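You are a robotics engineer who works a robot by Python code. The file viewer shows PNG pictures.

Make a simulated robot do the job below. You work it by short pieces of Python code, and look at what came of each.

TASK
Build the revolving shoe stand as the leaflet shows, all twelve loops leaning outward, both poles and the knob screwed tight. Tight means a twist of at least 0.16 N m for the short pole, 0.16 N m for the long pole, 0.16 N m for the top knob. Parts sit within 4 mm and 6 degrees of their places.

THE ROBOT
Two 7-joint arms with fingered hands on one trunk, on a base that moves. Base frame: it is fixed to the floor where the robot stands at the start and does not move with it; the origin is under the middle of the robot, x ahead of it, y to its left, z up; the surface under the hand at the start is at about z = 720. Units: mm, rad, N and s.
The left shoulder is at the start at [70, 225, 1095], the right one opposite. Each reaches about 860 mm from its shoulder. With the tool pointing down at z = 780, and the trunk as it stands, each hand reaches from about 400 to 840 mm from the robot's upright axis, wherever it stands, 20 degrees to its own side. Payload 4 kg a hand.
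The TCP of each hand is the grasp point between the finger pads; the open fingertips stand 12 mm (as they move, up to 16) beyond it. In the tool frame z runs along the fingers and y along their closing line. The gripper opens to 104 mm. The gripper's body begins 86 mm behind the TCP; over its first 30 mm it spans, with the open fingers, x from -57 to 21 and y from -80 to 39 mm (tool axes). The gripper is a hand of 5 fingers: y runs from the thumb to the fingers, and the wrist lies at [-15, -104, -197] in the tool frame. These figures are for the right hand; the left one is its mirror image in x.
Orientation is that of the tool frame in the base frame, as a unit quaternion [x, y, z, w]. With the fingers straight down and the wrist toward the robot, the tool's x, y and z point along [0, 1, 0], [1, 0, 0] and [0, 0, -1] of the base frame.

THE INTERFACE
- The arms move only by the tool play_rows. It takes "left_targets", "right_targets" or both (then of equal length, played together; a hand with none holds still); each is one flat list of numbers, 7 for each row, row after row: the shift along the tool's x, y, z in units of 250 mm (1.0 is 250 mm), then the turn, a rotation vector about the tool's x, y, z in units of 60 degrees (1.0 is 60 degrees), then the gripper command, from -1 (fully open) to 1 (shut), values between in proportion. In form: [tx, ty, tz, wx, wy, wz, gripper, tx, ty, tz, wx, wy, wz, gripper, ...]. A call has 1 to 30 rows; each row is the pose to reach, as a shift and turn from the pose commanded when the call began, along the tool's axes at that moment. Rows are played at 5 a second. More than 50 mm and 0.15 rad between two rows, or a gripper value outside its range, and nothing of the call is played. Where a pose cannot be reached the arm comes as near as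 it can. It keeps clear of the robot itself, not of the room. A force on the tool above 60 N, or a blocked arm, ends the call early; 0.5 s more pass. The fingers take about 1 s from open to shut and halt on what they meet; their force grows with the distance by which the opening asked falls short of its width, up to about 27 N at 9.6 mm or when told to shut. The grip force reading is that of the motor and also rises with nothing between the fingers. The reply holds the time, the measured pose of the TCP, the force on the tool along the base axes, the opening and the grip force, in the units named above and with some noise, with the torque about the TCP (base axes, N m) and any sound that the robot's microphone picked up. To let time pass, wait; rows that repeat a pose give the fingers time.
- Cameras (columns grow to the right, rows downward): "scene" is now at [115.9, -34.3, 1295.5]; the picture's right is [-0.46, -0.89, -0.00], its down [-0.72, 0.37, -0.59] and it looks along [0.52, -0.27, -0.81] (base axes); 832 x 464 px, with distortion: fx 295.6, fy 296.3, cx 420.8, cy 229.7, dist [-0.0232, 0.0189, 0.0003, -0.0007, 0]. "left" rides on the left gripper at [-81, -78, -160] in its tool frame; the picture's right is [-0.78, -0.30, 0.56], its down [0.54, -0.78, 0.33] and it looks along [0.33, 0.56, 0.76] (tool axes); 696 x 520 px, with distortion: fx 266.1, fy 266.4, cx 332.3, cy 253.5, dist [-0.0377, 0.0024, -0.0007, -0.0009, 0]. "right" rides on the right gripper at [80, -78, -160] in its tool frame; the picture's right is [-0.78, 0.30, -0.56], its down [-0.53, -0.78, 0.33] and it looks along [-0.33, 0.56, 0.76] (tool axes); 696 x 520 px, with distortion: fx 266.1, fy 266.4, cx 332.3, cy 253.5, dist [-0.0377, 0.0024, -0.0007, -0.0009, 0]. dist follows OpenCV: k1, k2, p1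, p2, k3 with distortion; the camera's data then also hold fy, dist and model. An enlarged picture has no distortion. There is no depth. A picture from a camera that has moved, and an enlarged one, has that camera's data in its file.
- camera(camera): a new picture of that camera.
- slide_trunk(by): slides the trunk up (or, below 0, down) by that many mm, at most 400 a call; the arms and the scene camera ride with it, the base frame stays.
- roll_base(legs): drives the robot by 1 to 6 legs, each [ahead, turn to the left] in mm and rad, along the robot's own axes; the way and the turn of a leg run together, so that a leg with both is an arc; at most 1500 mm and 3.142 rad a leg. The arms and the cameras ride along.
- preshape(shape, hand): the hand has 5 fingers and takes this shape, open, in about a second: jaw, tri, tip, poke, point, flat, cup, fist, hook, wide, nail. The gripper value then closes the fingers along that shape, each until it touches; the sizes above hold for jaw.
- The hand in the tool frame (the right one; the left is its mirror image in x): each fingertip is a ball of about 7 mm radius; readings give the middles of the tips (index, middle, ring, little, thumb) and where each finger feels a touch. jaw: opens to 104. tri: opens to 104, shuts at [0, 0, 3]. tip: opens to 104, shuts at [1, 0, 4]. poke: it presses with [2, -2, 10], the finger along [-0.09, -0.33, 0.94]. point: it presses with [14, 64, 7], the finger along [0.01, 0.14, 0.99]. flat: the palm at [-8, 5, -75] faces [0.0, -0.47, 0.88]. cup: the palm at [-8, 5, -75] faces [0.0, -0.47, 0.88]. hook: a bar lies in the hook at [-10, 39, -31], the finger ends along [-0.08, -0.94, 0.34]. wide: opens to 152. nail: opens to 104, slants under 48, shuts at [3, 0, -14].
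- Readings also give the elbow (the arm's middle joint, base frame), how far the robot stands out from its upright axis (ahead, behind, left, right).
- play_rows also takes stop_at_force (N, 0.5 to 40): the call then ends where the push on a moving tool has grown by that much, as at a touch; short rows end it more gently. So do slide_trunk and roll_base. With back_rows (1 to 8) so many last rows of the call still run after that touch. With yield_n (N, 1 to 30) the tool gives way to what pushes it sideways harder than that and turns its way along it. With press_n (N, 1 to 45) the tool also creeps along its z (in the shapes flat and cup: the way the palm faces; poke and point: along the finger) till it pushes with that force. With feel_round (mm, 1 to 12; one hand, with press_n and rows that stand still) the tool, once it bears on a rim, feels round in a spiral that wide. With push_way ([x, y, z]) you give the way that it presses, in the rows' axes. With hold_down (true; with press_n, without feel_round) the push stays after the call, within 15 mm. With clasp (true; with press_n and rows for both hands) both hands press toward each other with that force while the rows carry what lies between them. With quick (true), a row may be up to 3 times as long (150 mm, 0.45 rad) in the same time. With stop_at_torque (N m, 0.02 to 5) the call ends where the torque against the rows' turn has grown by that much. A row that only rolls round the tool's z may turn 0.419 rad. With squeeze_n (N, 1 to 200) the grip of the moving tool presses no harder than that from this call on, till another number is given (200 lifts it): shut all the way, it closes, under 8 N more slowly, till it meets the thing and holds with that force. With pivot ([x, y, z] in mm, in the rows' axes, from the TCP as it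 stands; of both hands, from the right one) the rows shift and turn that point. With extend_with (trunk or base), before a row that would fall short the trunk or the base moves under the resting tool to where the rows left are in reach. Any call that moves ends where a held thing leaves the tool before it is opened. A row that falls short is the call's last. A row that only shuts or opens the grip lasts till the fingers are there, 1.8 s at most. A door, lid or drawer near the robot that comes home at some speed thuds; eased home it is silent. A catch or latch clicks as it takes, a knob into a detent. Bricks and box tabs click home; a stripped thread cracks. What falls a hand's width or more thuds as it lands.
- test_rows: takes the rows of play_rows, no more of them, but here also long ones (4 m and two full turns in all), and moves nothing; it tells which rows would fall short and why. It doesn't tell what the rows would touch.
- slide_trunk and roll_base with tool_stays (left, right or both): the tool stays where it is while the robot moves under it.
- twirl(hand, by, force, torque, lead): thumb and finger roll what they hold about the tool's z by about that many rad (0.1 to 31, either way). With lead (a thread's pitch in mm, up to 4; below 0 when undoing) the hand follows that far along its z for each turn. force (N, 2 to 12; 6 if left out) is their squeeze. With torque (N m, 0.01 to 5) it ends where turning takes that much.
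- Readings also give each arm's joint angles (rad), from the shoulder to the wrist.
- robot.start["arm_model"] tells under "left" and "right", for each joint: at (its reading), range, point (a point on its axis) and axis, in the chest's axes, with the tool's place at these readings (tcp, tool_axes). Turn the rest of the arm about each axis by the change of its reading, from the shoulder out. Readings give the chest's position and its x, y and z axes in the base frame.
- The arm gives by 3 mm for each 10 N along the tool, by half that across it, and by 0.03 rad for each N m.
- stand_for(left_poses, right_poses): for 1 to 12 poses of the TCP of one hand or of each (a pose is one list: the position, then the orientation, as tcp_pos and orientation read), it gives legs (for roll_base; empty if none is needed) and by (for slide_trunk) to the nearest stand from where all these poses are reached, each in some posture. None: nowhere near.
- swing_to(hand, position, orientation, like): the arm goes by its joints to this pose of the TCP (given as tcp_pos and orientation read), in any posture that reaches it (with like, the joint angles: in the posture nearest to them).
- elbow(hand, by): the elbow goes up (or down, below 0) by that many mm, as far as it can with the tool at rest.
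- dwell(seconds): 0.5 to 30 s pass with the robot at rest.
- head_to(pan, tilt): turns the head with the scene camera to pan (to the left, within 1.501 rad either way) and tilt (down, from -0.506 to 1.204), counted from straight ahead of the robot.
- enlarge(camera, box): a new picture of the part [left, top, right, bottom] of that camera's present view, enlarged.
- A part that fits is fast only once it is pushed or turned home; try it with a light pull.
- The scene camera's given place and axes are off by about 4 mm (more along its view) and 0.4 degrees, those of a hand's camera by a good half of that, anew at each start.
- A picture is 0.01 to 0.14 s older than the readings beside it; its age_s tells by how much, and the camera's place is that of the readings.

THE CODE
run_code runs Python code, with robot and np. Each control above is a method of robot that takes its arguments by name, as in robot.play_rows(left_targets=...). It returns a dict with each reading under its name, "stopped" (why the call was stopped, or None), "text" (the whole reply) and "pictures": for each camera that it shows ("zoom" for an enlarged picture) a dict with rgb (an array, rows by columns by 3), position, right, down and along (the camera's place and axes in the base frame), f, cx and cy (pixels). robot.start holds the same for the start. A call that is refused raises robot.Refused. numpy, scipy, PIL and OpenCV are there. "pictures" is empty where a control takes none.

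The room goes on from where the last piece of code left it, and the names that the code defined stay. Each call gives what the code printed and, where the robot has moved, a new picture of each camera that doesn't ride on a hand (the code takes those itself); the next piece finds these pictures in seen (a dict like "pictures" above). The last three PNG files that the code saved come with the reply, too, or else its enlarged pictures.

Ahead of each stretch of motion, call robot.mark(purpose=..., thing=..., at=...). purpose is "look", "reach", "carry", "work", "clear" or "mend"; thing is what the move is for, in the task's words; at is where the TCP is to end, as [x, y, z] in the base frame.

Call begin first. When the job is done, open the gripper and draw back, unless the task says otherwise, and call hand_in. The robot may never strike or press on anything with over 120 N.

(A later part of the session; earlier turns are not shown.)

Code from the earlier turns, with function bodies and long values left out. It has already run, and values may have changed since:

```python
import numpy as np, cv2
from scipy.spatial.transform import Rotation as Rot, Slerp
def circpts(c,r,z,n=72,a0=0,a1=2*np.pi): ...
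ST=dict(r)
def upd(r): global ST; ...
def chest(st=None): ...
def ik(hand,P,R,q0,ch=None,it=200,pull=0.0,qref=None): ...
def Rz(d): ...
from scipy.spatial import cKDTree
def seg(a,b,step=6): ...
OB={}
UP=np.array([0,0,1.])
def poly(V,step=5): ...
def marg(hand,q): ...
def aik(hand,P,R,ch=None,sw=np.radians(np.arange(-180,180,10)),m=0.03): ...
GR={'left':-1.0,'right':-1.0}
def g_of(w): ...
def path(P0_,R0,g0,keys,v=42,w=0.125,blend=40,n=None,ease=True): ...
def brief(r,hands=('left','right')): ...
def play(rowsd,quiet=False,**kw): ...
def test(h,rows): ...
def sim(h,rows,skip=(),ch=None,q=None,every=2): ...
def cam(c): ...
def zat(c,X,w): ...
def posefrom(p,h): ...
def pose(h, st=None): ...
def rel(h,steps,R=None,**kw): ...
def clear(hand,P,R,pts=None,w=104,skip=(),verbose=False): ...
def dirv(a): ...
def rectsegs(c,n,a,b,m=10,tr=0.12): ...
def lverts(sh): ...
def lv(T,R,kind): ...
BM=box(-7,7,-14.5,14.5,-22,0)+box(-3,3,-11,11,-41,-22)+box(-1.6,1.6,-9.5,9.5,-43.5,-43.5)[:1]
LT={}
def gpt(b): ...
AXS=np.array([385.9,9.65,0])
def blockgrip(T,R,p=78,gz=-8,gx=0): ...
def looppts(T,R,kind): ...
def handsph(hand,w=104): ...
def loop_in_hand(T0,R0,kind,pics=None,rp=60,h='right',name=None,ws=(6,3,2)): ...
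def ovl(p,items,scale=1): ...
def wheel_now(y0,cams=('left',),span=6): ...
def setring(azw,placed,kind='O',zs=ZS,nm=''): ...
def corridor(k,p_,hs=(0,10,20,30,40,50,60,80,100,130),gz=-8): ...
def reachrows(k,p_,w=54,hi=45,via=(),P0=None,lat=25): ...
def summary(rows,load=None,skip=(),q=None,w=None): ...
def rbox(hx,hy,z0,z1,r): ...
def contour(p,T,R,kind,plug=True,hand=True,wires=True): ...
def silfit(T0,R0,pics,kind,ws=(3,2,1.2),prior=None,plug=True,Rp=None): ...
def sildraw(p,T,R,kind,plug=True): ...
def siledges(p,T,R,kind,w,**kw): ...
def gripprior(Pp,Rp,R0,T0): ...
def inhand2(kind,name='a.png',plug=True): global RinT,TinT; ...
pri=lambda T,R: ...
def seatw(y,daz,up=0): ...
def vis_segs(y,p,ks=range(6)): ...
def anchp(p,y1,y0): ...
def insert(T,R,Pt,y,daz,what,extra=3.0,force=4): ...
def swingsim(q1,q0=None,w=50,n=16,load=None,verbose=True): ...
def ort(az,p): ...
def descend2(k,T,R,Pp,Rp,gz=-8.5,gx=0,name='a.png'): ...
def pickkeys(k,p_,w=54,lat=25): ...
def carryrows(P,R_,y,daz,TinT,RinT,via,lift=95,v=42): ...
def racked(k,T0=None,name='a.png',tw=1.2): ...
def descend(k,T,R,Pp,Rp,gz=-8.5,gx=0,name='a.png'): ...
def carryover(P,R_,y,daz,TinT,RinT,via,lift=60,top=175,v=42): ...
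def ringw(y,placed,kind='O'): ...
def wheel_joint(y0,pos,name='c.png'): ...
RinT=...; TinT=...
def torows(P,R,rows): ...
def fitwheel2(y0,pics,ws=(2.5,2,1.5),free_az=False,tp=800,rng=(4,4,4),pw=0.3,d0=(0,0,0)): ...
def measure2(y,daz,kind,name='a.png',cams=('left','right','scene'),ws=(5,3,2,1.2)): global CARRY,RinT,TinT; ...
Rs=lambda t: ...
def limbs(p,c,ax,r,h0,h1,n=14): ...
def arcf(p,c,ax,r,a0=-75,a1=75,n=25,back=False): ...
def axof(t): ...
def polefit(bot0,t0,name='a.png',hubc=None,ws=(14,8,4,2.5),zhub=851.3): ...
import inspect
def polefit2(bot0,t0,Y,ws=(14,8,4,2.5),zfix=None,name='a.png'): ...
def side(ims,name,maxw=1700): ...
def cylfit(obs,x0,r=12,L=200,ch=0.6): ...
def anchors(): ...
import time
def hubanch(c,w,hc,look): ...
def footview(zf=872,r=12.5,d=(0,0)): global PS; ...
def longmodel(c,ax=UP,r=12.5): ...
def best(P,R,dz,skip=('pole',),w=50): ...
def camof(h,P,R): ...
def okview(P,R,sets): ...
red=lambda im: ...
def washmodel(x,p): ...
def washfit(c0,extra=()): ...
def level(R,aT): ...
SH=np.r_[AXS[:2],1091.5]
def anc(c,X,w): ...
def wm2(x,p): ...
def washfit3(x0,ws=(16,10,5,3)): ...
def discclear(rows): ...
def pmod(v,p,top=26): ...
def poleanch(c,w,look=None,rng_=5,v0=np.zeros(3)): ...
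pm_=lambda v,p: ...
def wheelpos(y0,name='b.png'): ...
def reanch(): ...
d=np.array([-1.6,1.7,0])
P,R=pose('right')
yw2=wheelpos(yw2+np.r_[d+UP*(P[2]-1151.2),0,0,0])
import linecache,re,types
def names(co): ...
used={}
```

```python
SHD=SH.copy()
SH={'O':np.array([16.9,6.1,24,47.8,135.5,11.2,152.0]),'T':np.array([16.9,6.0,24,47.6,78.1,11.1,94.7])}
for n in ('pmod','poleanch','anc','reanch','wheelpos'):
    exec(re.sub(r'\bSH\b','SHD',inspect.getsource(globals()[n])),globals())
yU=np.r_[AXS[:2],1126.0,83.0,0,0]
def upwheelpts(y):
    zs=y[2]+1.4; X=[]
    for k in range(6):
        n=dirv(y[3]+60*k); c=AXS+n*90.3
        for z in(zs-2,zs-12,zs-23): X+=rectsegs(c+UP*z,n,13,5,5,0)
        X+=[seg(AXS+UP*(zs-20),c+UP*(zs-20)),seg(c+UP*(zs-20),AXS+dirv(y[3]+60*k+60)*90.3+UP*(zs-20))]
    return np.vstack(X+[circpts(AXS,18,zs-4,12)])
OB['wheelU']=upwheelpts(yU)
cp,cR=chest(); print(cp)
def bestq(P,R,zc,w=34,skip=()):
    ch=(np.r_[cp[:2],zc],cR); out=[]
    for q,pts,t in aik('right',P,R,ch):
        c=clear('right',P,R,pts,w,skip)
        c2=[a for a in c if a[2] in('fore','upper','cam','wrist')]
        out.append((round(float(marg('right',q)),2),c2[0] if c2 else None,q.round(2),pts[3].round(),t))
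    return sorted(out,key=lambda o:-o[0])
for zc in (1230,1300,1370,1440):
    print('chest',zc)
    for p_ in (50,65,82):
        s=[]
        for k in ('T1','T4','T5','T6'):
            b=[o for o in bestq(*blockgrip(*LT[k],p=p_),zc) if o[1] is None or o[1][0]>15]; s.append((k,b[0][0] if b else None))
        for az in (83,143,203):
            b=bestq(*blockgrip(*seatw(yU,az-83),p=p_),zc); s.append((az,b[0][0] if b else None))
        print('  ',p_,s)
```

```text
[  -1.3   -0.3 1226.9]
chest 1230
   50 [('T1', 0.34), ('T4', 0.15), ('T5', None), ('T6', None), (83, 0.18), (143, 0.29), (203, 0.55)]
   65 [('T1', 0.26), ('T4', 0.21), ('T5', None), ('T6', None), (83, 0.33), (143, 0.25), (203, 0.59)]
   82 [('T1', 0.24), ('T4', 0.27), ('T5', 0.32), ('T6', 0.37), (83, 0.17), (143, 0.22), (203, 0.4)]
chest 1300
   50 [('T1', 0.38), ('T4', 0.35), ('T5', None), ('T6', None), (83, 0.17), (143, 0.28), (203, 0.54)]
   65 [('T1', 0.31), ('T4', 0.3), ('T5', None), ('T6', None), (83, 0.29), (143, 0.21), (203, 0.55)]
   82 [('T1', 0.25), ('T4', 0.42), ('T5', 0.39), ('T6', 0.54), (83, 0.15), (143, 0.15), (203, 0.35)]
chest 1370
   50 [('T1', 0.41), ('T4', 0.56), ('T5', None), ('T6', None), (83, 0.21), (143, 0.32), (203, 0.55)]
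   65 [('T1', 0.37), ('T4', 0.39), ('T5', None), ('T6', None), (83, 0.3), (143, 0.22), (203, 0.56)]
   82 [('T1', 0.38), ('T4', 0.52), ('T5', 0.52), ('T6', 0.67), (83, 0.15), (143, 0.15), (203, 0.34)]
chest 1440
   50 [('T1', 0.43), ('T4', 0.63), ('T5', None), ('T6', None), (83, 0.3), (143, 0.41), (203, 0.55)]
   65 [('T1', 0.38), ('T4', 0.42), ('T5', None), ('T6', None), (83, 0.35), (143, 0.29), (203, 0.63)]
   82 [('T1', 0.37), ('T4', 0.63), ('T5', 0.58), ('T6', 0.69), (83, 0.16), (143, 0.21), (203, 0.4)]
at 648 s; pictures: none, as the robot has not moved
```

```python
def fam(P,R,zc=1440,mm=0.12,skip=()):
    b=sorted(bestq(P,R,zc,skip=skip),key=lambda o:(o[2][5]>0,o[4]))
    for o in b:
        if o[0]>=mm: print('   ',*o)
for p_ in (50,65):
    print('T1',p_); fam(*blockgrip(*LT['T1'],p=p_))
    for az in (113,143,173):
        print('ins',az,p_); fam(*blockgrip(*seatw(yU,az-83),p=p_))
```

```text
e [ 0.73  0.6  -1.17  2.11 -1.89  0.92 -2.6 ] [ 267. -394. 1234.] 119.99999999999999
    0.33 None [ 0.57  0.53 -0.99  2.11 -1.94  1.06 -2.67] [ 241. -376. 1200.] 130.0
    0.27 None [ 0.44  0.44 -0.83  2.11 -1.99  1.21 -2.73] [ 215. -351. 1170.] 140.0
    0.2 None [ 0.33  0.34 -0.7   2.11 -2.05  1.35 -2.8 ] [ 189. -320. 1146.] 150.0
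    0.12 None [ 0.24  0.22 -0.58  2.11 -2.12  1.48 -2.88] [ 165. -285. 1129.] 160.0
ins 173 50
    0.35 None [ 1.59  0.51 -2.1   1.91  2.51 -0.61 -0.56] [ 370. -367. 1435.] 70.0
    0.58 None [ 1.44  0.57 -1.92  1.91  2.28 -0.71 -0.39] [ 358. -383. 1396.] 80.0
    0.61 None [ 1.28  0.6  -1.72  1.91  2.1  -0.83 -0.26] [ 344. -392. 1356.] 90.0
    0.61 None [ 1.11  0.61 -1.52  1.91  1.95 -0.96 -0.18] [ 327. -394. 1317.] 100.0
    0.61 None [ 0.95  0.59 -1.32  1.91  1.83 -1.1  -0.13] [ 308. -388. 1278.] 110.0
    0.61 None [ 0.8   0.54 -1.13  1.91  1.72 -1.25 -0.1 ] [ 288. -376. 1242.] 119.99999999999999
    0.56 None [ 0.66  0.47 -0.96  1.91  1.62 -1.39 -0.08] [ 267. -357. 1209.] 130.0
    0.47 None [ 0.54  0.38 -0.8   1.91  1.52 -1.54 -0.08] [ 246. -332. 1180.] 140.0
    0.32 None [ 0.45  0.28 -0.66  1.91  1.43 -1.68 -0.1 ] [ 225. -302. 1157.] 150.0
    0.18 None [ 0.37  0.17 -0.54  1.91  1.33 -1.83 -0.13] [ 205. -267. 1141.] 160.0
    0.16 None [ 1.82  0.33 -2.41  1.91  0.01  0.52  2.06] [ 382. -316. 1504.] 50.0
    0.3 None [ 1.72  0.43 -2.26  1.91 -0.34  0.54  2.34] [ 378. -344. 1471.] 59.99999999999999
    0.42 None [ 1.59  0.51 -2.1   1.91 -0.63  0.61  2.58] [ 370. -367. 1435.] 70.0
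    0.25 None [ 1.44  0.57 -1.92  1.91 -0.86  0.71  2.76] [ 358. -383. 1396.] 80.0
    0.12 None [ 1.28  0.6  -1.72  1.91 -1.05  0.83  2.88] [ 344. -392. 1356.] 90.0
T1 65
    0.14 None [-0.36  0.22 -0.64  1.43 -0.77 -1.39  2.87] [ -28. -287. 1131.] -170.0
    0.22 None [-0.42  0.13 -0.5   1.43 -0.88 -1.31  2.78] [ -47. -259. 1133.] -160.0
    0.12 None [-0.47  0.03 -0.36  1.43 -0.99 -1.21  2.71] [ -61. -228. 1137.] -150.0
    0.15 None [ 0.69  0.27 -2.41  1.43  0.54 -1.53 -2.33] [ 266. -297. 1183.] 90.0
    0.31 None [ 0.61  0.35 -2.25  1.43  0.42 -1.59 -2.43] [ 242. -320. 1174.] 100.0
    0.38 None [ 0.51  0.41 -2.08  1.43  0.28 -1.63 -2.54] [ 215. -338. 1165.] 110.0
    0.34 None [ 0.4   0.45 -1.9   1.43  0.15 -1.65 -2.66] [ 185. -351. 1156.] 119.99999999999999
    0.22 None [ 0.28  0.48 -1.71  1.43  0.01 -1.66 -2.78] [ 153. -358. 1149.] 130.0
    0.37 None [-0.29  0.31 -0.8   1.43  2.49  1.47 -0.19] [  -4. -311. 1130.] -180.0
    0.31 None [-0.36  0.22 -0.64  1.43  2.37  1.39 -0.28] [ -28. -287. 1131.] -170.0
    0.22 None [-0.42  0.13 -0.5   1.43  2.26  1.31 -0.36] [ -47. -259. 1133.] -160.0
    0.12 None [-0.47  0.03 -0.36  1.43  2.16  1.21 -0.43] [ -61. -228. 1137.] -150.0
    0.15 None [ 0.69  0.27 -2.41  1.43 -2.6   1.53  0.81] [ 266. -297. 1183.] 90.0
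    0.14 None [ 0.61  0.35 -2.25  1.43 -2.73  1.59  0.71] [ 242. -320. 1174.] 100.0
    0.12 None [-0.09  0.43 -1.14  1.43  2.74  1.59  0.02] [  54. -346. 1133.] 160.0
    0.25 None [-0.19  0.38 -0.96  1.43  2.61  1.54 -0.09] [  23. -331. 1131.] 170.0
ins 113 65
    0.19 None [ 1.91  0.1  -2.33  2.24  0.3  -0.81  2.64] [ 388. -238. 1535.] 50.0
    0.27 None [ 1.79  0.2  -2.23  2.24  0.37 -0.86  2.43] [ 394. -269. 1499.] 59.99999999999999
    0.27 None [ 1.66  0.28 -2.12  2.24  0.42 -0.93  2.24] [ 394. -296. 1458.] 70.0
    0.27 None [ 1.52  0.35 -1.99  2.24  0.46 -0.99  2.06] [ 388. -317. 1415.] 80.0
    0.27 None [ 1.36  0.4  -1.84  2.24  0.48 -1.07  1.89] [ 376. -333. 1370.] 90.0
    0.27 None [ 1.2   0.43 -1.69  2.24  0.48 -1.14  1.73] [ 359. -342. 1326.] 100.0
    0.27 None [ 1.03  0.44 -1.54  2.24  0.48 -1.22  1.58] [ 336. -344. 1283.] 110.0
    0.27 None [ 0.86  0.42 -1.38  2.24  0.46 -1.29  1.43] [ 310. -339. 1242.] 119.99999999999999
    0.27 None [ 0.7   0.38 -1.23  2.24  0.43 -1.36  1.28] [ 280. -328. 1205.] 130.0
    0.27 None [ 0.55  0.32 -1.1   2.24  0.39 -1.42  1.13] [ 248. -310. 1174.] 140.0
    0.27 None [ 0.42  0.25 -0.97  2.24  0.34 -1.48  0.98] [ 214. -287. 1148.] 150.0
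    0.24 None [ 0.29  0.15 -0.86  2.24  0.28 -1.53  0.82] [ 179. -258. 1129.] 160.0
    0.14 None [ 0.18  0.05 -0.77  2.24  0.22 -1.57  0.67] [ 145. -226. 1118.] 170.0
    0.14 None [ 1.66  0.28 -2.12  2.24 -2.72  0.93 -0.9 ] [ 394. -296. 1458.] 70.0
    0.18 None [ 1.52  0.35 -1.99  2.24 -2.68  0.99 -1.08] [ 388. -317. 1415.] 80.0
    0.2 None [ 1.36  0.4  -1.84  2.24 -2.66  1.07 -1.25] [ 376. -333. 1370.] 90.0
    0.2 None [ 1.2   0.43 -1.69  2.24 -2.66  1.14 -1.41] [ 359. -342. 1326.] 100.0
    0.2 None [ 1.03  0.44 -1.54  2.24 -2.67  1.22 -1.56] [ 336. -344. 1283.] 110.0
    0.18 None [ 0.86  0.42 -1.38  2.24 -2.69  1.29 -1.71] [ 310. -339. 1242.] 119.99999999999999
    0.15 None [ 0.7   0.38 -1.23  2.24 -2.72  1.36 -1.86] [ 280. -328. 1205.] 130.0
ins 143 65
    0.18 None [ 1.92  0.26 -2.39  2.22  0.12 -0.32  2.27] [ 381. -293. 1535.] 50.0
    0.29 None [ 1.8   0.37 -2.27  2.22  0.48 -0.37  1.82] [ 381. -325. 1498.] 59.99999999999999
    0.29 None [ 1.67  0.46 -2.13  2.22  0.71 -0.46  1.49] [ 376. -351. 1458.] 70.0
    0.29 None [ 1.51  0.53 -1.97  2.22  0.85 -0.57  1.25] [ 367. -370. 1415.] 80.0
    0.29 None [ 1.34  0.57 -1.79  2.22  0.92 -0.7   1.08] [ 353. -383. 1371.] 90.0
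    0.29 None [ 1.16  0.59 -1.61  2.22  0.95 -0.83  0.94] [ 335. -389. 1326.] 100.0
    0.29 None [ 0.98  0.58 -1.42  2.22  0.95 -0.96  0.83] [ 313. -387. 1283.] 110.0
    0.29 None [ 0.81  0.55 -1.24  2.22  0.94 -1.09  0.72] [ 288. -377. 1243.] 119.99999999999999
    0.29 None [ 0.65  0.49 -1.07  2.22  0.92 -1.22  0.61] [ 262. -361. 1206.] 130.0
    0.29 None [ 0.51  0.4  -0.93  2.22  0.88 -1.34  0.51] [ 233. -337. 1175.] 140.0
    0.29 None [ 0.38  0.3  -0.8   2.22  0.83 -1.46  0.4 ] [ 205. -308. 1149.] 150.0
    0.28 None [ 0.28  0.19 -0.69  2.22  0.76 -1.58  0.29] [ 176. -274. 1130.] 160.0
    0.16 None [ 0.19  0.07 -0.59  2.22  0.69 -1.68  0.17] [ 149. -236. 1119.] 170.0
    0.2 None [ 1.8   0.37 -2.27  2.22 -2.66  0.37 -1.33] [ 381. -325. 1498.] 59.99999999999999
    0.29 None [ 1.67  0.46 -2.13  2.22 -2.43  0.46 -1.66] [ 376. -351. 1458.] 70.0
    0.29 None [ 1.51  0.53 -1.97  2.22 -2.29  0.57 -1.89] [ 367. -370. 1415.] 80.0
    0.29 None [ 1.34  0.57 -1.79  2.22 -2.23  0.7  -2.06] [ 353. -383. 1371.] 90.0
    0.29 None [ 1.16  0.59 -1.61  2.22 -2.19  0.83 -2.2 ] [ 335. -389. 1326.] 100.0
    0.29 None [ 0.98  0.58 -1.42  2.22 -2.19  0.96 -2.32] [ 313. -387. 1283.] 110.0
    0.29 None [ 0.81  0.55 -1.24  2.22 -2.2   1.09 -2.43] [ 288. -377. 1243.] 119.99999999999999
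    0.29 None [ 0.65  0.49 -1.07  2.22 -2.23  1.22 -2.53] [ 262. -361. 1206.] 130.0
    0.29 None [ 0.51  0.4  -0.93  2.22 -2.27  1.34 -2.64] [ 233. -337. 1175.] 140.0
    0.26 None [ 0.38  0.3  -0.8   2.22 -2.32  1.46 -2.74] [ 205. -308. 1149.] 150.0
    0.15 None [ 0.28  0.19 -0.69  2.22 -2.38  1.58 -2.85] [ 176. -274. 1130.] 160.0
ins 173 65
    0.31 None [ 1.8   0.44 -2.26  2.08  2.28 -0.33 -0.38] [ 373. -347. 1497.] 59.99999999999999
    0.43 None [ 1.66  0.52 -2.1   2.08  1.99 -0.46 -0.16] [ 367. -371. 1457.] 70.0
    0.43 None [ 1.51  0.59 -1.92  2.08  1.82 -0.6  -0.06] [ 358. -388. 1415.] 80.0
    0.43 None [ 1.34  0.62 -1.73  2.08  1.71 -0.76 -0.01] [ 344. -398. 1372.] 90.0
    0.43 None [ 1.16  0.63 -1.53  2.08  1.61 -0.91  0.  ] [ 328. -400. 1329.] 100.0
    0.43 None [ 0.98  0.61 -1.33  2.08  1.53 -1.06  0.  ] [ 309. -395. 1287.] 110.0
    0.43 None [ 0.81  0.56 -1.14  2.08  1.46 -1.22 -0.01] [ 288. -383. 1247.] 119.99999999999999
    0.43 None [ 0.66  0.49 -0.97  2.08  1.38 -1.37 -0.03] [ 266. -363. 1212.] 130.0
    0.43 None [ 0.54  0.4  -0.82  2.08  1.31 -1.52 -0.07] [ 243. -338. 1181.] 140.0
    0.34 None [ 0.43  0.29 -0.69  2.08  1.22 -1.67 -0.11] [ 220. -306. 1156.] 150.0
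    0.19 None [ 0.34  0.18 -0.57  2.08  1.13 -1.81 -0.17] [ 198. -270. 1138.] 160.0
    0.17 None [ 1.91  0.34 -2.4   2.08 -0.34  0.24  2.3 ] [ 375. -318. 1532.] 50.0
    0.24 None [ 1.8   0.44 -2.26  2.08 -0.87  0.33  2.76] [ 373. -347. 1497.] 59.99999999999999
at 648 s; pictures: none, as the robot has not moved
```

```python
robot.mark(purpose='clear',thing='second wheel',at=[388,8,1338])
r=rel('right',[((0,0,0),g_of(44)),((0,0,1),g_of(54))])
up=ST['trunk travel left (down, up)'][1]; print(up)
r=upd(robot.slide_trunk(by=float(min(up-4,215)))); brief(r)
FULL=[]; CARRY=None
ps=zat('scene',yU[:3],170); pl=zat('left',yU[:3],200)
ys,res,fr,ms=fitwheel2(yU,[ps],free_az=True,tp=10,ws=(4,3,2,1.5)); print(ys,np.degrees(ys[4:]),res,fr)
yl,res,fr,ml=fitwheel2(yU,[pl],free_az=True,tp=10,ws=(4,3,2,1.5)); print(yl,np.degrees(yl[4:]),res,fr)
side([ovl(ps,ms(ys,ps)),ovl(pl,ml(yl,pl))],'a.png')
```

```text
! right joints allow a turn about the tool's z of: [2.793, -3.491]
right t 650.2 [ 387.7     8.32 1122.76] yaw 56.7 z [0.001, 0.006, -1.0] F [-0.3, 0.1, 0.3] T [-0.04, -0.02, -0.02] w 52.8 f 0.0 
    q [1.433, 0.529, -1.084, 2.236, 1.319, -1.466, 0.672] elb [366.5, -373.6, 1196.6] chest [-1.3, -0.2, 1226.8]
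    right joints allow a turn about the tool's z of [2.793, -3.491]
218.0
left t 653.7 [ 350.78  299.77 1298.23] yaw -0.0 z [0.452, -0.762, -0.464] F [-1.1, -0.3, -0.1] T [-0.01, -0.01, 0.02] w 56.1 f 0.1 
    q [0.993, 2.002, -1.714, 2.311, -2.288, -0.745, -2.244] elb [-41.7, 532.5, 1500.1] chest [0.2, 1.4, 1438.1]
right t 653.7 [ 388.22    8.89 1335.53] yaw 56.6 z [0.002, 0.005, -1.0] F [1.4, 0.4, 0.4] T [0.02, 0.03, 0.0] w 53.6 f 0.0 
    q [1.438, 0.529, -1.084, 2.234, 1.326, -1.464, 0.672] elb [368.5, -371.2, 1406.9] chest [0.2, 1.4, 1438.1]
[ 386.12   10.26 1126.3    82.9    -0.      0.  ] [-0.04  0.08] 0.23985399213319963 0.9874776386404294
[ 387.6     8.97 1127.76   82.91    0.      0.  ] [0.07 0.04] 0.24405366905101705 0.9785478547854786
at 654 s; pictures: scene, a.png
```

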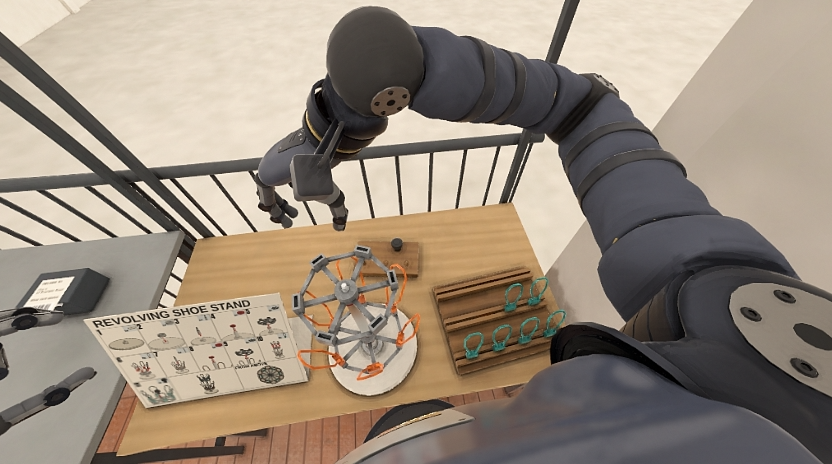

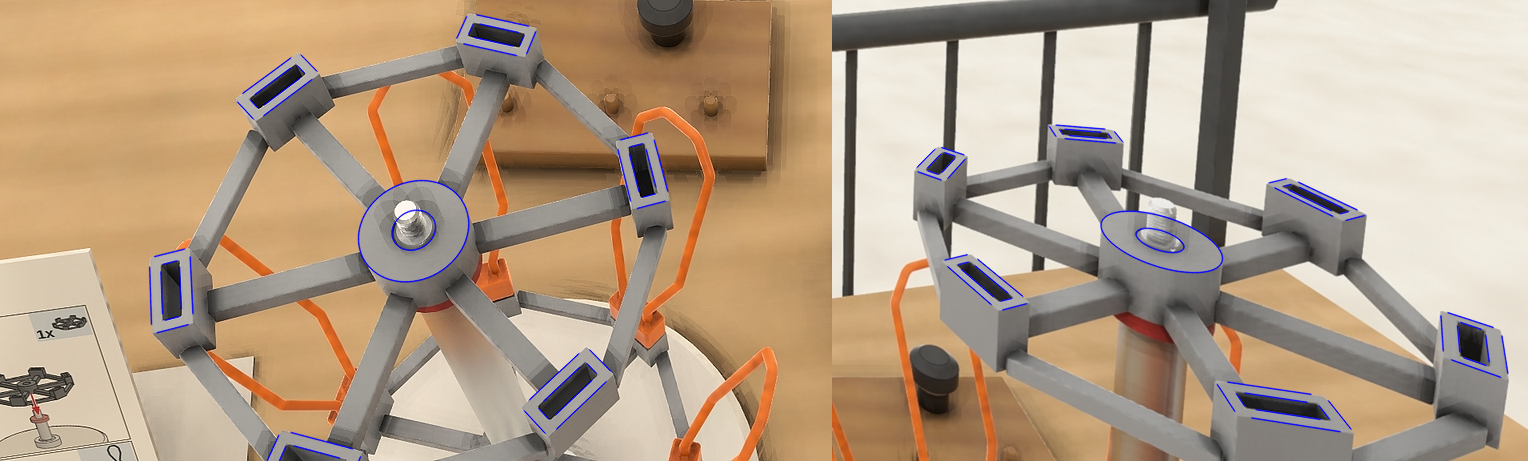

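```python
yU=np.r_[ys[:4],0,0]; DLEFT=yl[:3]-ys[:3]; OB['wheelU']=upwheelpts(yU); cp,cR=chest()
for k in ('T1','T2','T3','T4','T5','T6'):
  for p_ in (50,60,70,82):
    skip=[t for t in ('T1','T2','T3','T4','T5','T6') if t<k]
    b=[o for o in bestq(*blockgrip(*LT[k],p=p_),cp[2],skip=skip) if o[2][5]<0 and o[2][6]>0 and o[0]>0.1]
    print(k,p_,[(o[0],o[2].tolist(),o[3].tolist()) for o in b[:2]])
```

```text
T1 50 []
T1 60 [(0.13, [-0.47, 0.08, -0.44, 1.41, -1.02, -1.23, 2.87], [-59.0, -243.0, 1136.0])]
T1 70 [(0.28, [-0.38, 0.19, -0.56, 1.47, -0.74, -1.4, 2.72], [-32.0, -275.0, 1129.0]), (0.19, [-0.31, 0.28, -0.71, 1.47, -0.62, -1.47, 2.81], [-10.0, -302.0, 1128.0])]
T1 82 [(0.38, [-0.24, 0.29, -0.68, 1.49, -0.42, -1.58, 2.6], [11.0, -305.0, 1124.0]), (0.28, [-0.31, 0.19, -0.53, 1.49, -0.55, -1.52, 2.5], [-10.0, -277.0, 1123.0])]
T2 50 []
T2 60 [(0.19, [-0.57, 0.1, -0.19, 1.47, -1.03, -1.0, 2.77], [-87.0, -253.0, 1151.0]), (0.15, [-0.54, 0.21, -0.33, 1.47, -0.94, -1.1, 2.85], [-77.0, -286.0, 1150.0])]
T2 70 [(0.31, [-0.5, 0.22, -0.32, 1.53, -0.74, -1.21, 2.6], [-66.0, -292.0, 1146.0]), (0.3, [-0.46, 0.33, -0.46, 1.53, -0.65, -1.29, 2.7], [-49.0, -324.0, 1148.0])]
T2 82 [(0.47, [-0.36, 0.38, -0.5, 1.55, -0.41, -1.44, 2.51], [-19.0, -339.0, 1143.0]), (0.37, [-0.29, 0.48, -0.66, 1.55, -0.3, -1.48, 2.63], [4.0, -366.0, 1148.0])]
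T3 50 []
T3 60 [(0.24, [-0.61, 0.22, -0.1, 1.47, -0.92, -0.89, 2.76], [-95.0, -295.0, 1163.0]), (0.2, [-0.62, 0.11, 0.04, 1.47, -0.99, -0.79, 2.67], [-100.0, -261.0, 1159.0])]
T3 70 [(0.41, [-0.56, 0.37, -0.24, 1.53, -0.62, -1.09, 2.6], [-73.0, -338.0, 1165.0]), (0.34, [-0.58, 0.25, -0.1, 1.53, -0.69, -1.02, 2.48], [-84.0, -305.0, 1159.0])]
T3 82 [(0.56, [-0.46, 0.47, -0.34, 1.55, -0.35, -1.29, 2.43], [-39.0, -369.0, 1163.0]), (0.45, [-0.4, 0.58, -0.5, 1.55, -0.26, -1.32, 2.55], [-18.0, -397.0, 1173.0])]
T4 50 []
T4 60 [(0.31, [-0.63, 0.26, 0.09, 1.4, -0.86, -0.68, 2.69], [-97.0, -311.0, 1169.0]), (0.24, [-0.61, 0.15, 0.23, 1.4, -0.89, -0.6, 2.57], [-97.0, -279.0, 1160.0])]
T4 70 [(0.48, [-0.6, 0.39, -0.03, 1.46, -0.56, -0.89, 2.49], [-82.0, -350.0, 1175.0]), (0.38, [-0.59, 0.5, -0.17, 1.46, -0.51, -0.95, 2.62], [-70.0, -381.0, 1186.0])]
T4 82 [(0.62, [-0.52, 0.53, -0.18, 1.48, -0.28, -1.11, 2.34], [-50.0, -389.0, 1180.0]), (0.53, [-0.48, 0.64, -0.33, 1.48, -0.21, -1.14, 2.47], [-33.0, -417.0, 1193.0])]
T5 50 [(0.16, [-0.4, 0.12, 0.04, 1.28, -1.13, -0.72, 2.85], [-35.0, -264.0, 1128.0]), (0.11, [-0.39, 0.02, 0.19, 1.28, -1.21, -0.62, 2.78], [-33.0, -234.0, 1125.0])]
T5 60 [(0.36, [-0.37, 0.27, -0.13, 1.36, -0.76, -0.94, 2.62], [-23.0, -310.0, 1134.0]), (0.28, [-0.35, 0.37, -0.28, 1.36, -0.69, -1.01, 2.72], [-13.0, -340.0, 1141.0])]
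T5 70 [(0.5, [-0.29, 0.42, -0.31, 1.39, -0.47, -1.14, 2.5], [6.0, -352.0, 1141.0]), (0.4, [-0.32, 0.31, -0.16, 1.39, -0.55, -1.08, 2.39], [-5.0, -322.0, 1133.0])]
T5 82 [(0.59, [-0.14, 0.55, -0.51, 1.37, -0.16, -1.32, 2.41], [52.0, -388.0, 1152.0]), (0.54, [-0.19, 0.45, -0.35, 1.37, -0.26, -1.3, 2.3], [36.0, -362.0, 1141.0])]
T6 50 [(0.21, [-0.4, 0.2, 0.18, 1.22, -1.05, -0.55, 2.79], [-34.0, -293.0, 1134.0]), (0.2, [-0.38, 0.11, 0.32, 1.22, -1.1, -0.46, 2.69], [-30.0, -265.0, 1127.0])]
T6 60 [(0.44, [-0.4, 0.37, -0.02, 1.3, -0.65, -0.79, 2.56], [-26.0, -343.0, 1146.0]), (0.36, [-0.39, 0.27, 0.12, 1.3, -0.7, -0.72, 2.44], [-29.0, -313.0, 1137.0])]
T6 70 [(0.53, [-0.33, 0.54, -0.24, 1.33, -0.35, -0.99, 2.47], [2.0, -390.0, 1162.0]), (0.53, [-0.35, 0.44, -0.09, 1.33, -0.42, -0.95, 2.35], [-8.0, -362.0, 1150.0])]
T6 82 [(0.7, [-0.22, 0.61, -0.33, 1.31, -0.12, -1.16, 2.28], [34.0, -406.0, 1166.0]), (0.6, [-0.17, 0.7, -0.5, 1.31, -0.03, -1.17, 2.4], [50.0, -428.0, 1180.0])]
at 654 s; pictures: none, as the robot has not moved
```

```python
TREES={}
def fastsum(rows,q=None,load=None,w=None,skip=(),last_skip=0):
    tr={k:cKDTree(v) for k,v in OB.items() if k not in skip and k not in('leaflet','strut','rail','knob')}
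    q=np.array(ST['right_joint angles'] if q is None else q); wc=(999,); wl=(999,); mm=9; emax=0; dqm=0; qs=[]
    for i,(p,r,g) in enumerate(rows):
        qn,e,er,pts=ik('right',p,r,q,it=40); dqm=max(dqm,np.abs(qn-q).max()); q=qn; qs.append(q); emax=max(emax,e+er*100); mm=min(mm,marg('right',q))
        if i>=len(rows)-last_skip: continue
        S=handsph('right',w or 52*(1-g)); X=S[:,:3]@r.T+p; rad=S[:,3].copy(); rad[S[:,4]==0]=38; lab=list(S[:,4].astype(int))
        fa=seg(pts[3],pts[5],25); ua=seg(pts[1],pts[3],25); X=np.vstack([X,fa,ua]); rad=np.r_[rad,np.linspace(52,40,len(fa)),np.full(len(ua),56)]; lab+=[5]*len(fa)+[6]*len(ua)
        if load: T_,R_=p+r@load[0],r@load[1]; L=np.vstack([poly(lv(T_,R_,load[2]))]+[poly(B@R_.T+T_) for B in BM])
        for k,t in tr.items():
            d=t.query(X)[0]-rad-(12 if k=='pole' else 3); j=d.argmin(); wc=min(wc,(round(d[j]),k,['wrist','body','thumb','finger','cam','fore','upper'][lab[j]],i))
            if load and i>=4: wl=min(wl,(round(t.query(L)[0].min()-(14 if k=='pole' else 5)),k,i))
    return dict(n=len(rows),err=round(emax,1),marg=round(float(mm),2),hand=wc,load=wl,dq=round(dqm,2),q=q.round(2),elb=pts[3].round())
def turnR(Ra,Rb,a0,a1):
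    E=Rz(a1-a0).T@Rb; sl=Slerp([0,1],Rot.from_matrix([Ra,E])); return lambda t:Rz((a1-a0)*t)@sl(t).as_matrix()
def yawof(R): return np.degrees(np.arctan2(R[1,1],R[0,1]))
def reachT(k,p_,via,P,R,g,pre=()):
    keys,Pg,Rg=pickkeys(k,p_); a0=yawof(R); a1=yawof(Rg); a1=a0-((a0-a1)%360); Rs=turnR(R,Rg,a0,a1)
    keys[0]=(keys[0][0],Rs(0.93),keys[0][2],70)
    return path(P,R,g,list(pre)+[(np.array(p,float),Rs(t),g_of(54),b) for p,t,b in via]+keys,v=44,w=0.135)
P,R=pose('right')
for via in ([((340,-150,1250),0.35,80)],[((320,-190,1200),0.45,80)],[((330,-230,1200),0.4,80)],[((300,-180,1180),0.55,80)],[((350,-120,1260),0.4,80),((280,-230,1080),0.7,80)],[((330,-200,1230),0.25,80),((270,-250,1060),0.6,80)]):
    rows=reachT('T1',70,via,P,R,GR['right']); print(via,fastsum(rows,last_skip=4))
```

```text
[((340, -150, 1250), 0.35, 80)] {'n': 24, 'err': np.float64(88.8), 'marg': 0.03, 'hand': (48, 'T1', 'finger', 19), 'load': (999,), 'dq': np.float64(0.93), 'q': array([-0.28,  0.43, -0.9 ,  1.69, -0.49, -1.68,  2.9 ]), 'elb': array([   2., -348., 1141.])}
[((320, -190, 1200), 0.45, 80)] {'n': 24, 'err': np.float64(95.5), 'marg': 0.03, 'hand': (48, 'T1', 'finger', 19), 'load': (999,), 'dq': np.float64(0.94), 'q': array([-0.27,  0.44, -0.91,  1.69, -0.49, -1.68,  2.91]), 'elb': array([   3., -349., 1141.])}
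[((330, -230, 1200), 0.4, 80)] {'n': 24, 'err': np.float64(89.4), 'marg': 0.03, 'hand': (3, 'wall', 'upper', 9), 'load': (999,), 'dq': np.float64(0.35), 'q': array([-0.31,  0.41, -0.85,  1.69, -0.53, -1.66,  2.87]), 'elb': array([  -7., -342., 1141.])}
[((300, -180, 1180), 0.55, 80)] {'n': 24, 'err': np.float64(95.6), 'marg': 0.03, 'hand': (50, 'T1', 'finger', 19), 'load': (999,), 'dq': np.float64(0.72), 'q': array([-0.25,  0.46, -0.95,  1.69, -0.46, -1.69,  2.93]), 'elb': array([  11., -354., 1141.])}
[((350, -120, 1260), 0.4, 80), ((280, -230, 1080), 0.7, 80)] {'n': 24, 'err': np.float64(83.0), 'marg': 0.03, 'hand': (49, 'T1', 'finger', 19), 'load': (999,), 'dq': np.float64(0.69), 'q': array([-0.21,  0.48, -1.  ,  1.69, -0.42, -1.71,  2.97]), 'elb': array([  21., -360., 1142.])}
[((330, -200, 1230), 0.25, 80), ((270, -250, 1060), 0.6, 80)] {'n': 25, 'err': np.float64(87.8), 'marg': 0.03, 'hand': (-13, 'wall', 'upper', 9), 'load': (999,), 'dq': np.float64(0.29), 'q': array([-0.37,  0.36, -0.76,  1.69, -0.6 , -1.61,  2.8 ]), 'elb': array([ -25., -327., 1140.])}
at 654 s; pictures: none, as the robot has not moved
```

```python
def score(s): return min(s['hand'][0],45)/45+min(s['load'][0],45)/45+min(s['marg'],0.25)*6-s['err']*0.3-s['n']*0.06-max(0,s['dq']-0.25)*4
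def optim(make,x0,sig,n=120,seed=0,**kw):
    rg=np.random.default_rng(seed); x=np.array(x0,float); s=fastsum(make(x),**kw); b=score(s); t0=time.time()
    for i in range(n):
        y=x+rg.normal(0,1,len(x))*np.array(sig)*(1 if i<n*0.5 else 0.4)*(rg.random(len(x))<0.5)
        try: s2=fastsum(make(y),**kw)
        except Exception as e: continue
        if score(s2)>b: x,s,b=y,s2,score(s2)
    print(x.round(2).tolist(),s,round(time.time()-t0)); return x
v2=lambda x:[(x[0:3],np.clip(x[3],0.02,0.85),80),(x[4:7],np.clip(x[7],0.05,0.92),80)]
mk=lambda x:reachT('T1',70,v2(x),P,R,GR['right'])
xr=optim(mk,[440,-160,1200,0.3,370,-240,1010,0.65],[30,30,30,.1]*2,last_skip=4)
rows=mk(xr); sim('right',rows); test('right',rows);
```

```text
[440.0, -167.75, 1176.77, 0.31, 334.16, -229.15, 1010.0, 0.74] {'n': 24, 'err': np.float64(0.0), 'marg': 0.03, 'hand': (45, 'T1', 'finger', 19), 'load': (999,), 'dq': np.float64(0.18), 'q': array([-0.21,  0.48, -1.  ,  1.69, -0.42, -1.71,  2.97]), 'elb': array([  22., -360., 1142.])} 30
0 [ 391.   -0. 1327.] e0 [ 1.42  0.57 -1.09  2.26  1.3  -1.46  0.7 ] [ 361. -381. 1403.] [(166, 'pole', 'finger'), (190, 'wheelU', 'finger')]
2 [ 404.  -46. 1286.] e0 [ 1.3   0.73 -1.12  2.35  1.15 -1.43  0.83] [ 326. -427. 1379.] [(130, 'pole', 'finger'), (146, 'wheelU', 'thumb')]
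4 [ 421. -101. 1236.] e0 [ 1.15  0.92 -1.15  2.4   0.96 -1.38  0.98] [ 276. -471. 1359.] [(100, 'wheelU', 'finger'), (102, 'wall', 'upper')]
6 [ 431. -151. 1188.] e0 [ 1.    1.05 -1.18  2.41  0.76 -1.32  1.17] [ 232. -498. 1348.] [(65, 'wall', 'upper'), (82, 'wheelU', 'thumb')]
8 [ 421. -179. 1147.] e0 [ 0.85  1.09 -1.22  2.44  0.51 -1.37  1.45] [ 208. -505. 1333.] [(51, 'wall', 'upper'), (79, 'wheelU', 'thumb')]
10 [ 397. -192. 1110.] e0 [ 0.7   1.07 -1.27  2.47  0.27 -1.51  1.75] [ 194. -501. 1308.] [(52, 'wall', 'upper'), (84, 'wheelU', 'thumb')]
12 [ 374. -206. 1072.] e0 [ 0.56  1.02 -1.32  2.45  0.08 -1.65  2.02] [ 181. -492. 1280.] [(57, 'wall', 'upper'), (84, 'ring', 'thumb')]
14 [ 350. -219. 1035.] e0 [ 0.43  0.96 -1.34  2.39 -0.04 -1.77  2.27] [ 165. -480. 1253.] [(65, 'wall', 'upper'), (73, 'ring', 'thumb')]
16 [ 314. -224.  995.] e0 [ 0.29  0.86 -1.35  2.3  -0.14 -1.89  2.53] [ 145. -460. 1219.] [(61, 'wheelU', 'cam'), (73, 'ring', 'thumb')]
18 [ 262. -217.  953.] e0 [ 0.03  0.71 -1.25  2.18 -0.31 -1.98  2.71] [  89. -424. 1176.] [(59, 'T1', 'finger'), (61, 'wheelU', 'cam')]
20 [ 227. -224.  894.] e0 [-0.13  0.6  -1.15  1.97 -0.35 -1.92  2.93] [  47. -394. 1157.] [(27, 'T1', 'finger'), (44, 'T2', 'finger')]
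22 [ 224. -235.  835.] e0 [-0.21  0.5  -1.02  1.74 -0.4  -1.75  2.97] [  24. -367. 1145.] [(14, 'T1', 'finger'), (20, 'T2', 'finger')]
23 [ 224. -235.  822.] e0 [-0.21  0.48 -1.    1.69 -0.42 -1.71  2.97] [  22. -360. 1142.] [(13, 'T1', 'finger'), (21, 'T2', 'finger')]
every row is in reach
right fingertips at the last pose, as now bent (base frame): [[227.0, -272.0, 824.0], [210.0, -269.0, 819.0], [183.0, -223.0, 869.0], [170.0, -220.0, 871.0], [229.0, -202.0, 822.0]]
at 654 s; pictures: scene
```

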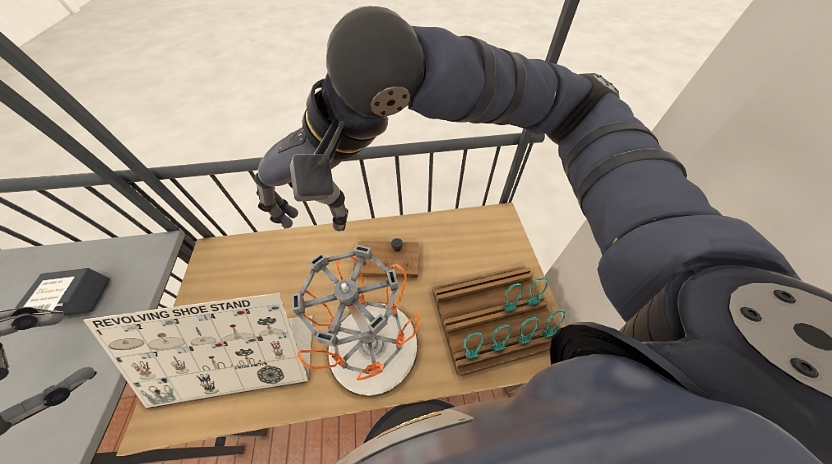

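```python
rows=reachT('T1',74,v2(xr),P,R,GR['right']); print(fastsum(rows,last_skip=4)); t_=test('right',rows)
if 'every row' in t_['text']:
    robot.mark(purpose='reach',thing='teal loop 1',at=[float(v) for v in blockgrip(*LT['T1'],p=74)[0]])
    r=play({'right':rows}); T,R,Pp,Rp=racked('T1')
```

```text
{'n': 24, 'err': np.float64(0.0), 'marg': 0.03, 'hand': (44, 'T1', 'finger', 19), 'load': (999,), 'dq': np.float64(0.27), 'q': array([-0.18,  0.49, -1.  ,  1.7 , -0.34, -1.73,  2.92]), 'elb': array([  31., -363., 1142.])}
every row is in reach
right fingertips at the last pose, as now bent (base frame): [[227.0, -272.0, 824.0], [210.0, -269.0, 820.0], [186.0, -223.0, 872.0], [173.0, -220.0, 875.0], [229.0, -202.0, 822.0]]
  ! right joints allow a turn about the tool's z of: [1.222, -3.84]
right t 658.9 [ 224.29 -237.04  824.46] yaw -99.3 z [0.273, -0.048, -0.961] F [0.7, -0.1, 0.0] T [0.0, -0.03, 0.01] w 53.6 f 0.1 
    q [-0.326, 0.38, -0.784, 1.693, -0.51, -1.663, 2.761] elb [-9.8, -336.1, 1141.3] chest [1.2, -0.6, 1441.3]
    right joints allow a turn about the tool's z of [1.222, -3.84]
dT [-1.36 -0.02  0.08] dR [0.13 0.31 0.08] 0.2 [128, 124] [0.01 0.07] 
tips [[-8.2, -35.9, 40.1], [-25.2, -35.6, 36.3], [-15.9, 33.8, 37.3]]
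at 659 s; pictures: scene, a.png
```

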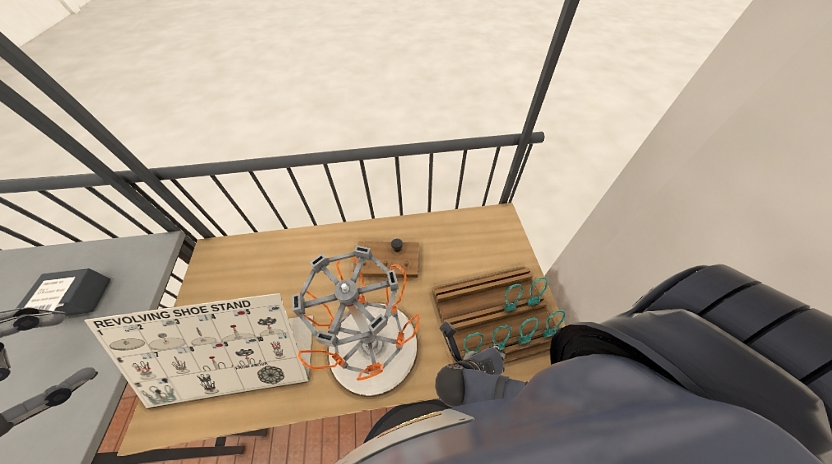

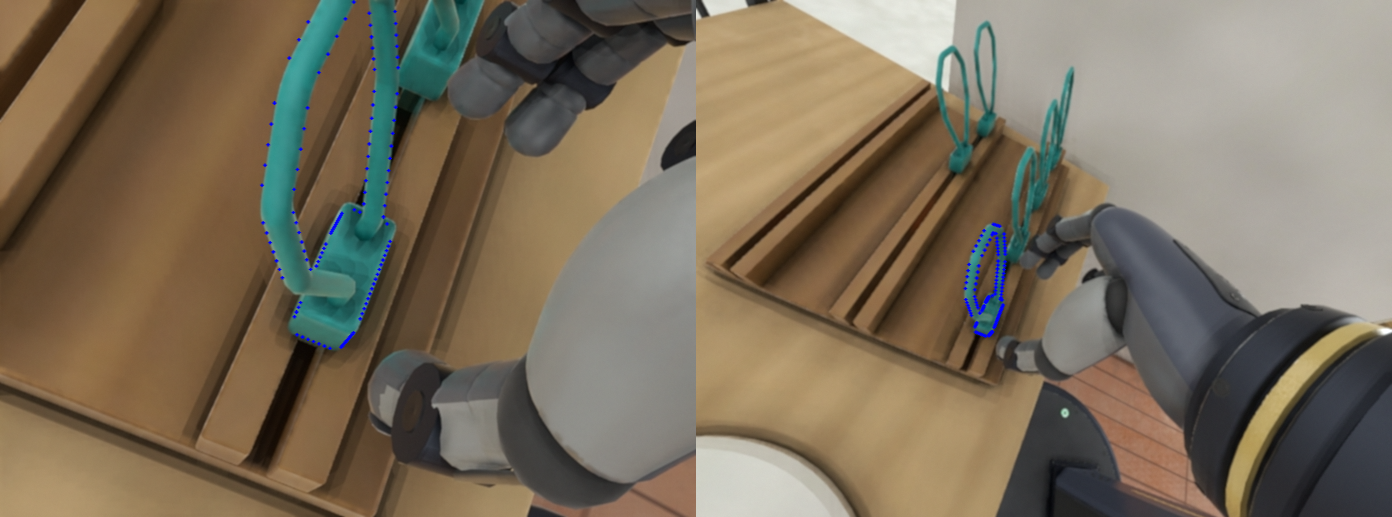

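```python
def downsteps(k,T,R,Pp,Rp,gz=-8):
    R0=LT[k][1]; d=T+R@np.array([0,0,gz])-Rp[:,2]*3.4-Pp; xo=R0[:,0]; H=-d[2]; dl=d+UP*H; dx=dl@xo; dy=dl-xo*dx
    st=[(dy+xo*(dx-off)-UP*(H-h),g_of(w)) for h,off,w in((H-6,dx*0.8,52),(H*0.6,dx*0.5,52),(H*0.35,dx*0.2,48),(H*0.12,dx*0.04,43),(0,0,40))]
    tr=cKDTree(looppts(T,R,'T')); cl=[]
    for s,g in st:
        S=handsph('right',52*(1-g)); cl.append(round((tr.query(S[:,:3]@Rp.T+Pp+s)[0]-S[:,3]-2.5).min(),1))
    print('d',d.round(1),'clear',cl); return st,d,cl
def godown(k,T,R,Pp,Rp,name='a.png'):
    st,d,cl=downsteps(k,T,R,Pp,Rp)
    if min(cl[:3])<2: print('too close'); return None
    r=rel('right',st,stop_at_force=4)
    if r['stopped']: return None
    P2,R2=posefrom(cam('right'),'right')
    return racked(k,0.5*(P2+(T-Pp-d))+0.5*T,name=name)
o=godown('T1',T,R,Pp,Rp)
if o: T,R,Pp,Rp=o; T,R,Pp,Rp=loop_in_hand(T,R,'T',name='b.png')
```

```text
d [ 16.1  -0.7 -45.8] clear [np.float64(8.8), np.float64(8.5), np.float64(7.6), np.float64(3.5), np.float64(2.0)]
  ! right joints allow a turn about the tool's z of: [1.222, -3.84]
right t 661.3 [ 240.27 -237.84  780.75] yaw -99.3 z [0.273, -0.047, -0.961] F [-0.4, -0.1, 0.7] T [-0.02, 0.02, -0.04] w 39.7 f 0.1 
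    q [-0.284, 0.286, -0.721, 1.482, -0.55, -1.522, 2.754] elb [-1.1, -301.1, 1131.3] chest [1.1, -0.4, 1441.1]
    right joints allow a turn about the tool's z of [1.222, -3.84]
dT [ 0.05 -1.75  0.07] dR [-0.03  0.08  0.52] 0.17 [86, 88] [0.2  0.31] 
tips [[8.2, -26.3, -4.6], [-9.4, -26.1, -9.5], [-1.0, 29.2, -6.2]]
fit 0.18 23 dT [-0.26  1.41 -2.33] dR [-0.   -0.18 -0.04] 
tips in loop [[8.7, -27.7, -2.2], [-8.9, -27.5, -7.1], [-0.5, 27.8, -3.9]]
at 661 s; pictures: scene, a.png, b.png
```

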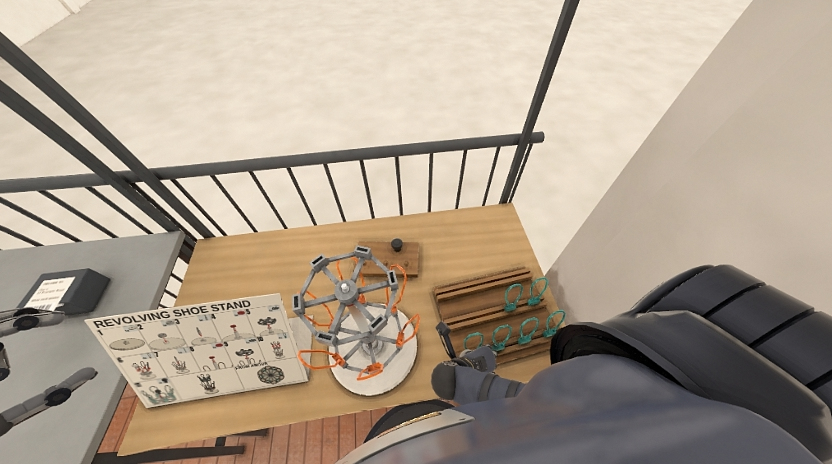

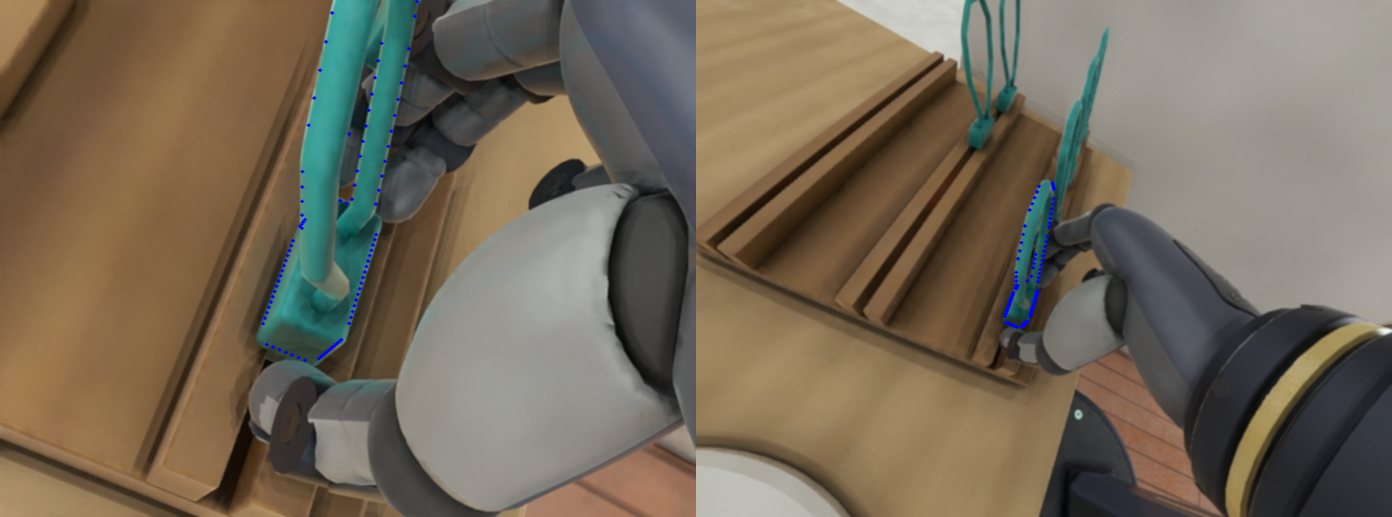

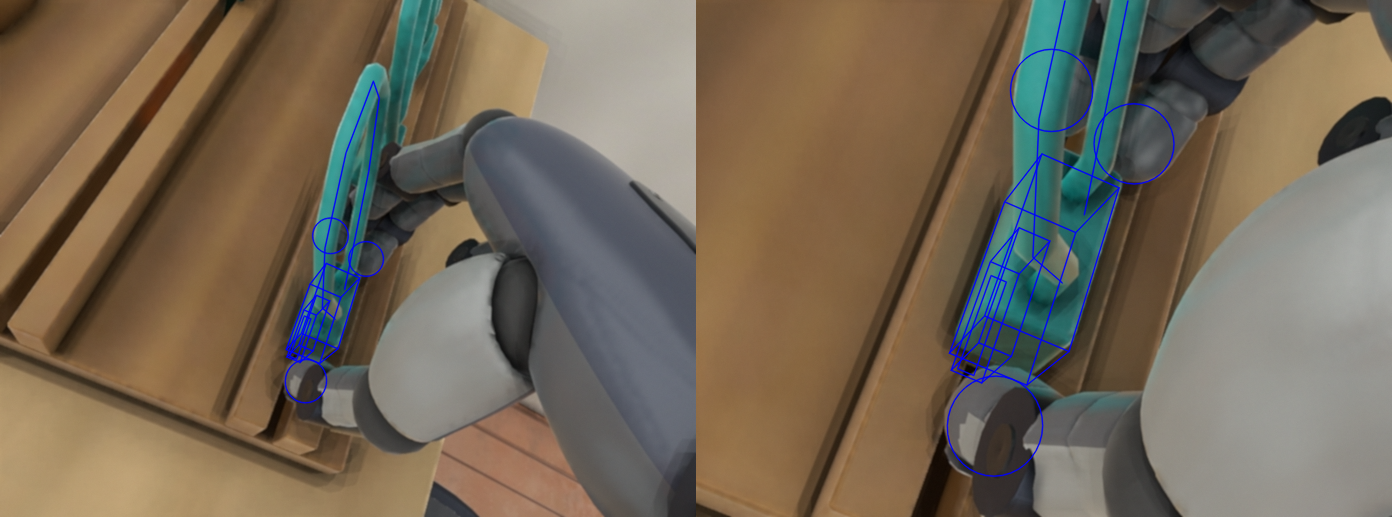

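```python
def grab(k,T,R,Pp,Rp,zt=-7.8):
    global TinT,RinT
    tp=((np.array(ST['right_fingertips'])@Rp.T+Pp)[[0,1,4]]-T)@R
    e=np.array([-tp[:,0].mean(),-(tp[:2,1].mean()+tp[2,1])/2*0.6,zt-tp[:,2].mean()]); print('corr',e.round(1))
    d=R@e if np.abs(e).max()>0.9 else np.zeros(3)
    r=rel('right',([(d,g_of(36))] if d.any() else [])+[(d,1)],squeeze_n=10); print(ST['right_fingertips'])
    return inhandT(k,posefrom(cam('right'),'right')[0]+(T-Pp-d),R)
def inhandT(k,T0,R0,name='a.png',plug=False):
    global TinT,RinT
    pr=cam('right'); Pp,Rp=posefrom(pr,'right'); z=zat('right',T0+UP*8,200); z2=zat('right',T0+R0@gpt(70),260)
    T,R,res,n,off=silfit(T0,R0,[pr,z,z2],'T',ws=(5,3,2,1.2),plug=plug,prior=lambda T,R:np.r_[(T-T0)*0.4,Rot.from_matrix(R@R0.T).as_rotvec()*15])
    tp=np.array(ST['right_fingertips'])@Rp.T+Pp
    print('dT',(T-T0).round(2),'dR',np.degrees(R0.T@Rot.from_matrix(R@R0.T).as_rotvec()).round(2),round(res,2),n,off.round(2),'\ntips',((tp[[0,1,4]]-T)@R).round(1).tolist())
    if name: side([sildraw(z,T,R,'T',plug),sildraw(z2,T,R,'T',plug)],name)
    TinT,RinT=Rp.T@(T-Pp),Rp.T@R; return T,R,Pp,Rp
T,R,Pp,Rp=racked('T1',LT['T1'][0]+np.array([-1.3,-1.5,0]),name=None)
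T,R,Pp,Rp=grab('T1',T,R,Pp,Rp)
```

```text
dT [0.47 0.23 3.76] dR [-0.02  0.02  0.03] 0.16 [82, 90] [0.06 0.18] 
tips [[8.1, -27.2, -6.8], [-9.6, -27.2, -11.7], [-1.6, 28.2, -8.5]]
corr [ 1.  -0.3  1.2]
  ! right joints allow a turn about the tool's z of: [1.222, -3.84]
right t 662.6 [ 240.72 -238.54  781.75] yaw -99.2 z [0.273, -0.047, -0.961] F [0.2, 1.1, 0.1] T [0.01, 0.0, -0.01] w 27.1 f 10.0 
    q [-0.284, 0.29, -0.719, 1.487, -0.546, -1.524, 2.751] elb [-4.0, -306.1, 1128.3] chest [1.1, -0.4, 1441.1]
    right_touch [[7.7, 15.0, 4.3], [-5.6, 16.4, 5.0], None, None, [0.7, -16.4, 2.7]]
    right joints allow a turn about the tool's z of [1.222, -3.84]
[[8.9, 19.8, 3.6], [-9.4, 21.0, 4.1], [-24.4, -6.6, -57.3], [-36.6, -7.9, -63.1], [1.6, -21.1, 2.5]]
dT [ 0.68  1.56 -0.19] dR [-2.11 -0.05  4.44] 0.15 [68, 60, 69] [0.12 0.16 0.16] 
tips [[6.7, -21.7, -6.0], [-10.7, -21.4, -11.5], [2.6, 19.6, -5.5]]
at 663 s; pictures: scene, a.png
```

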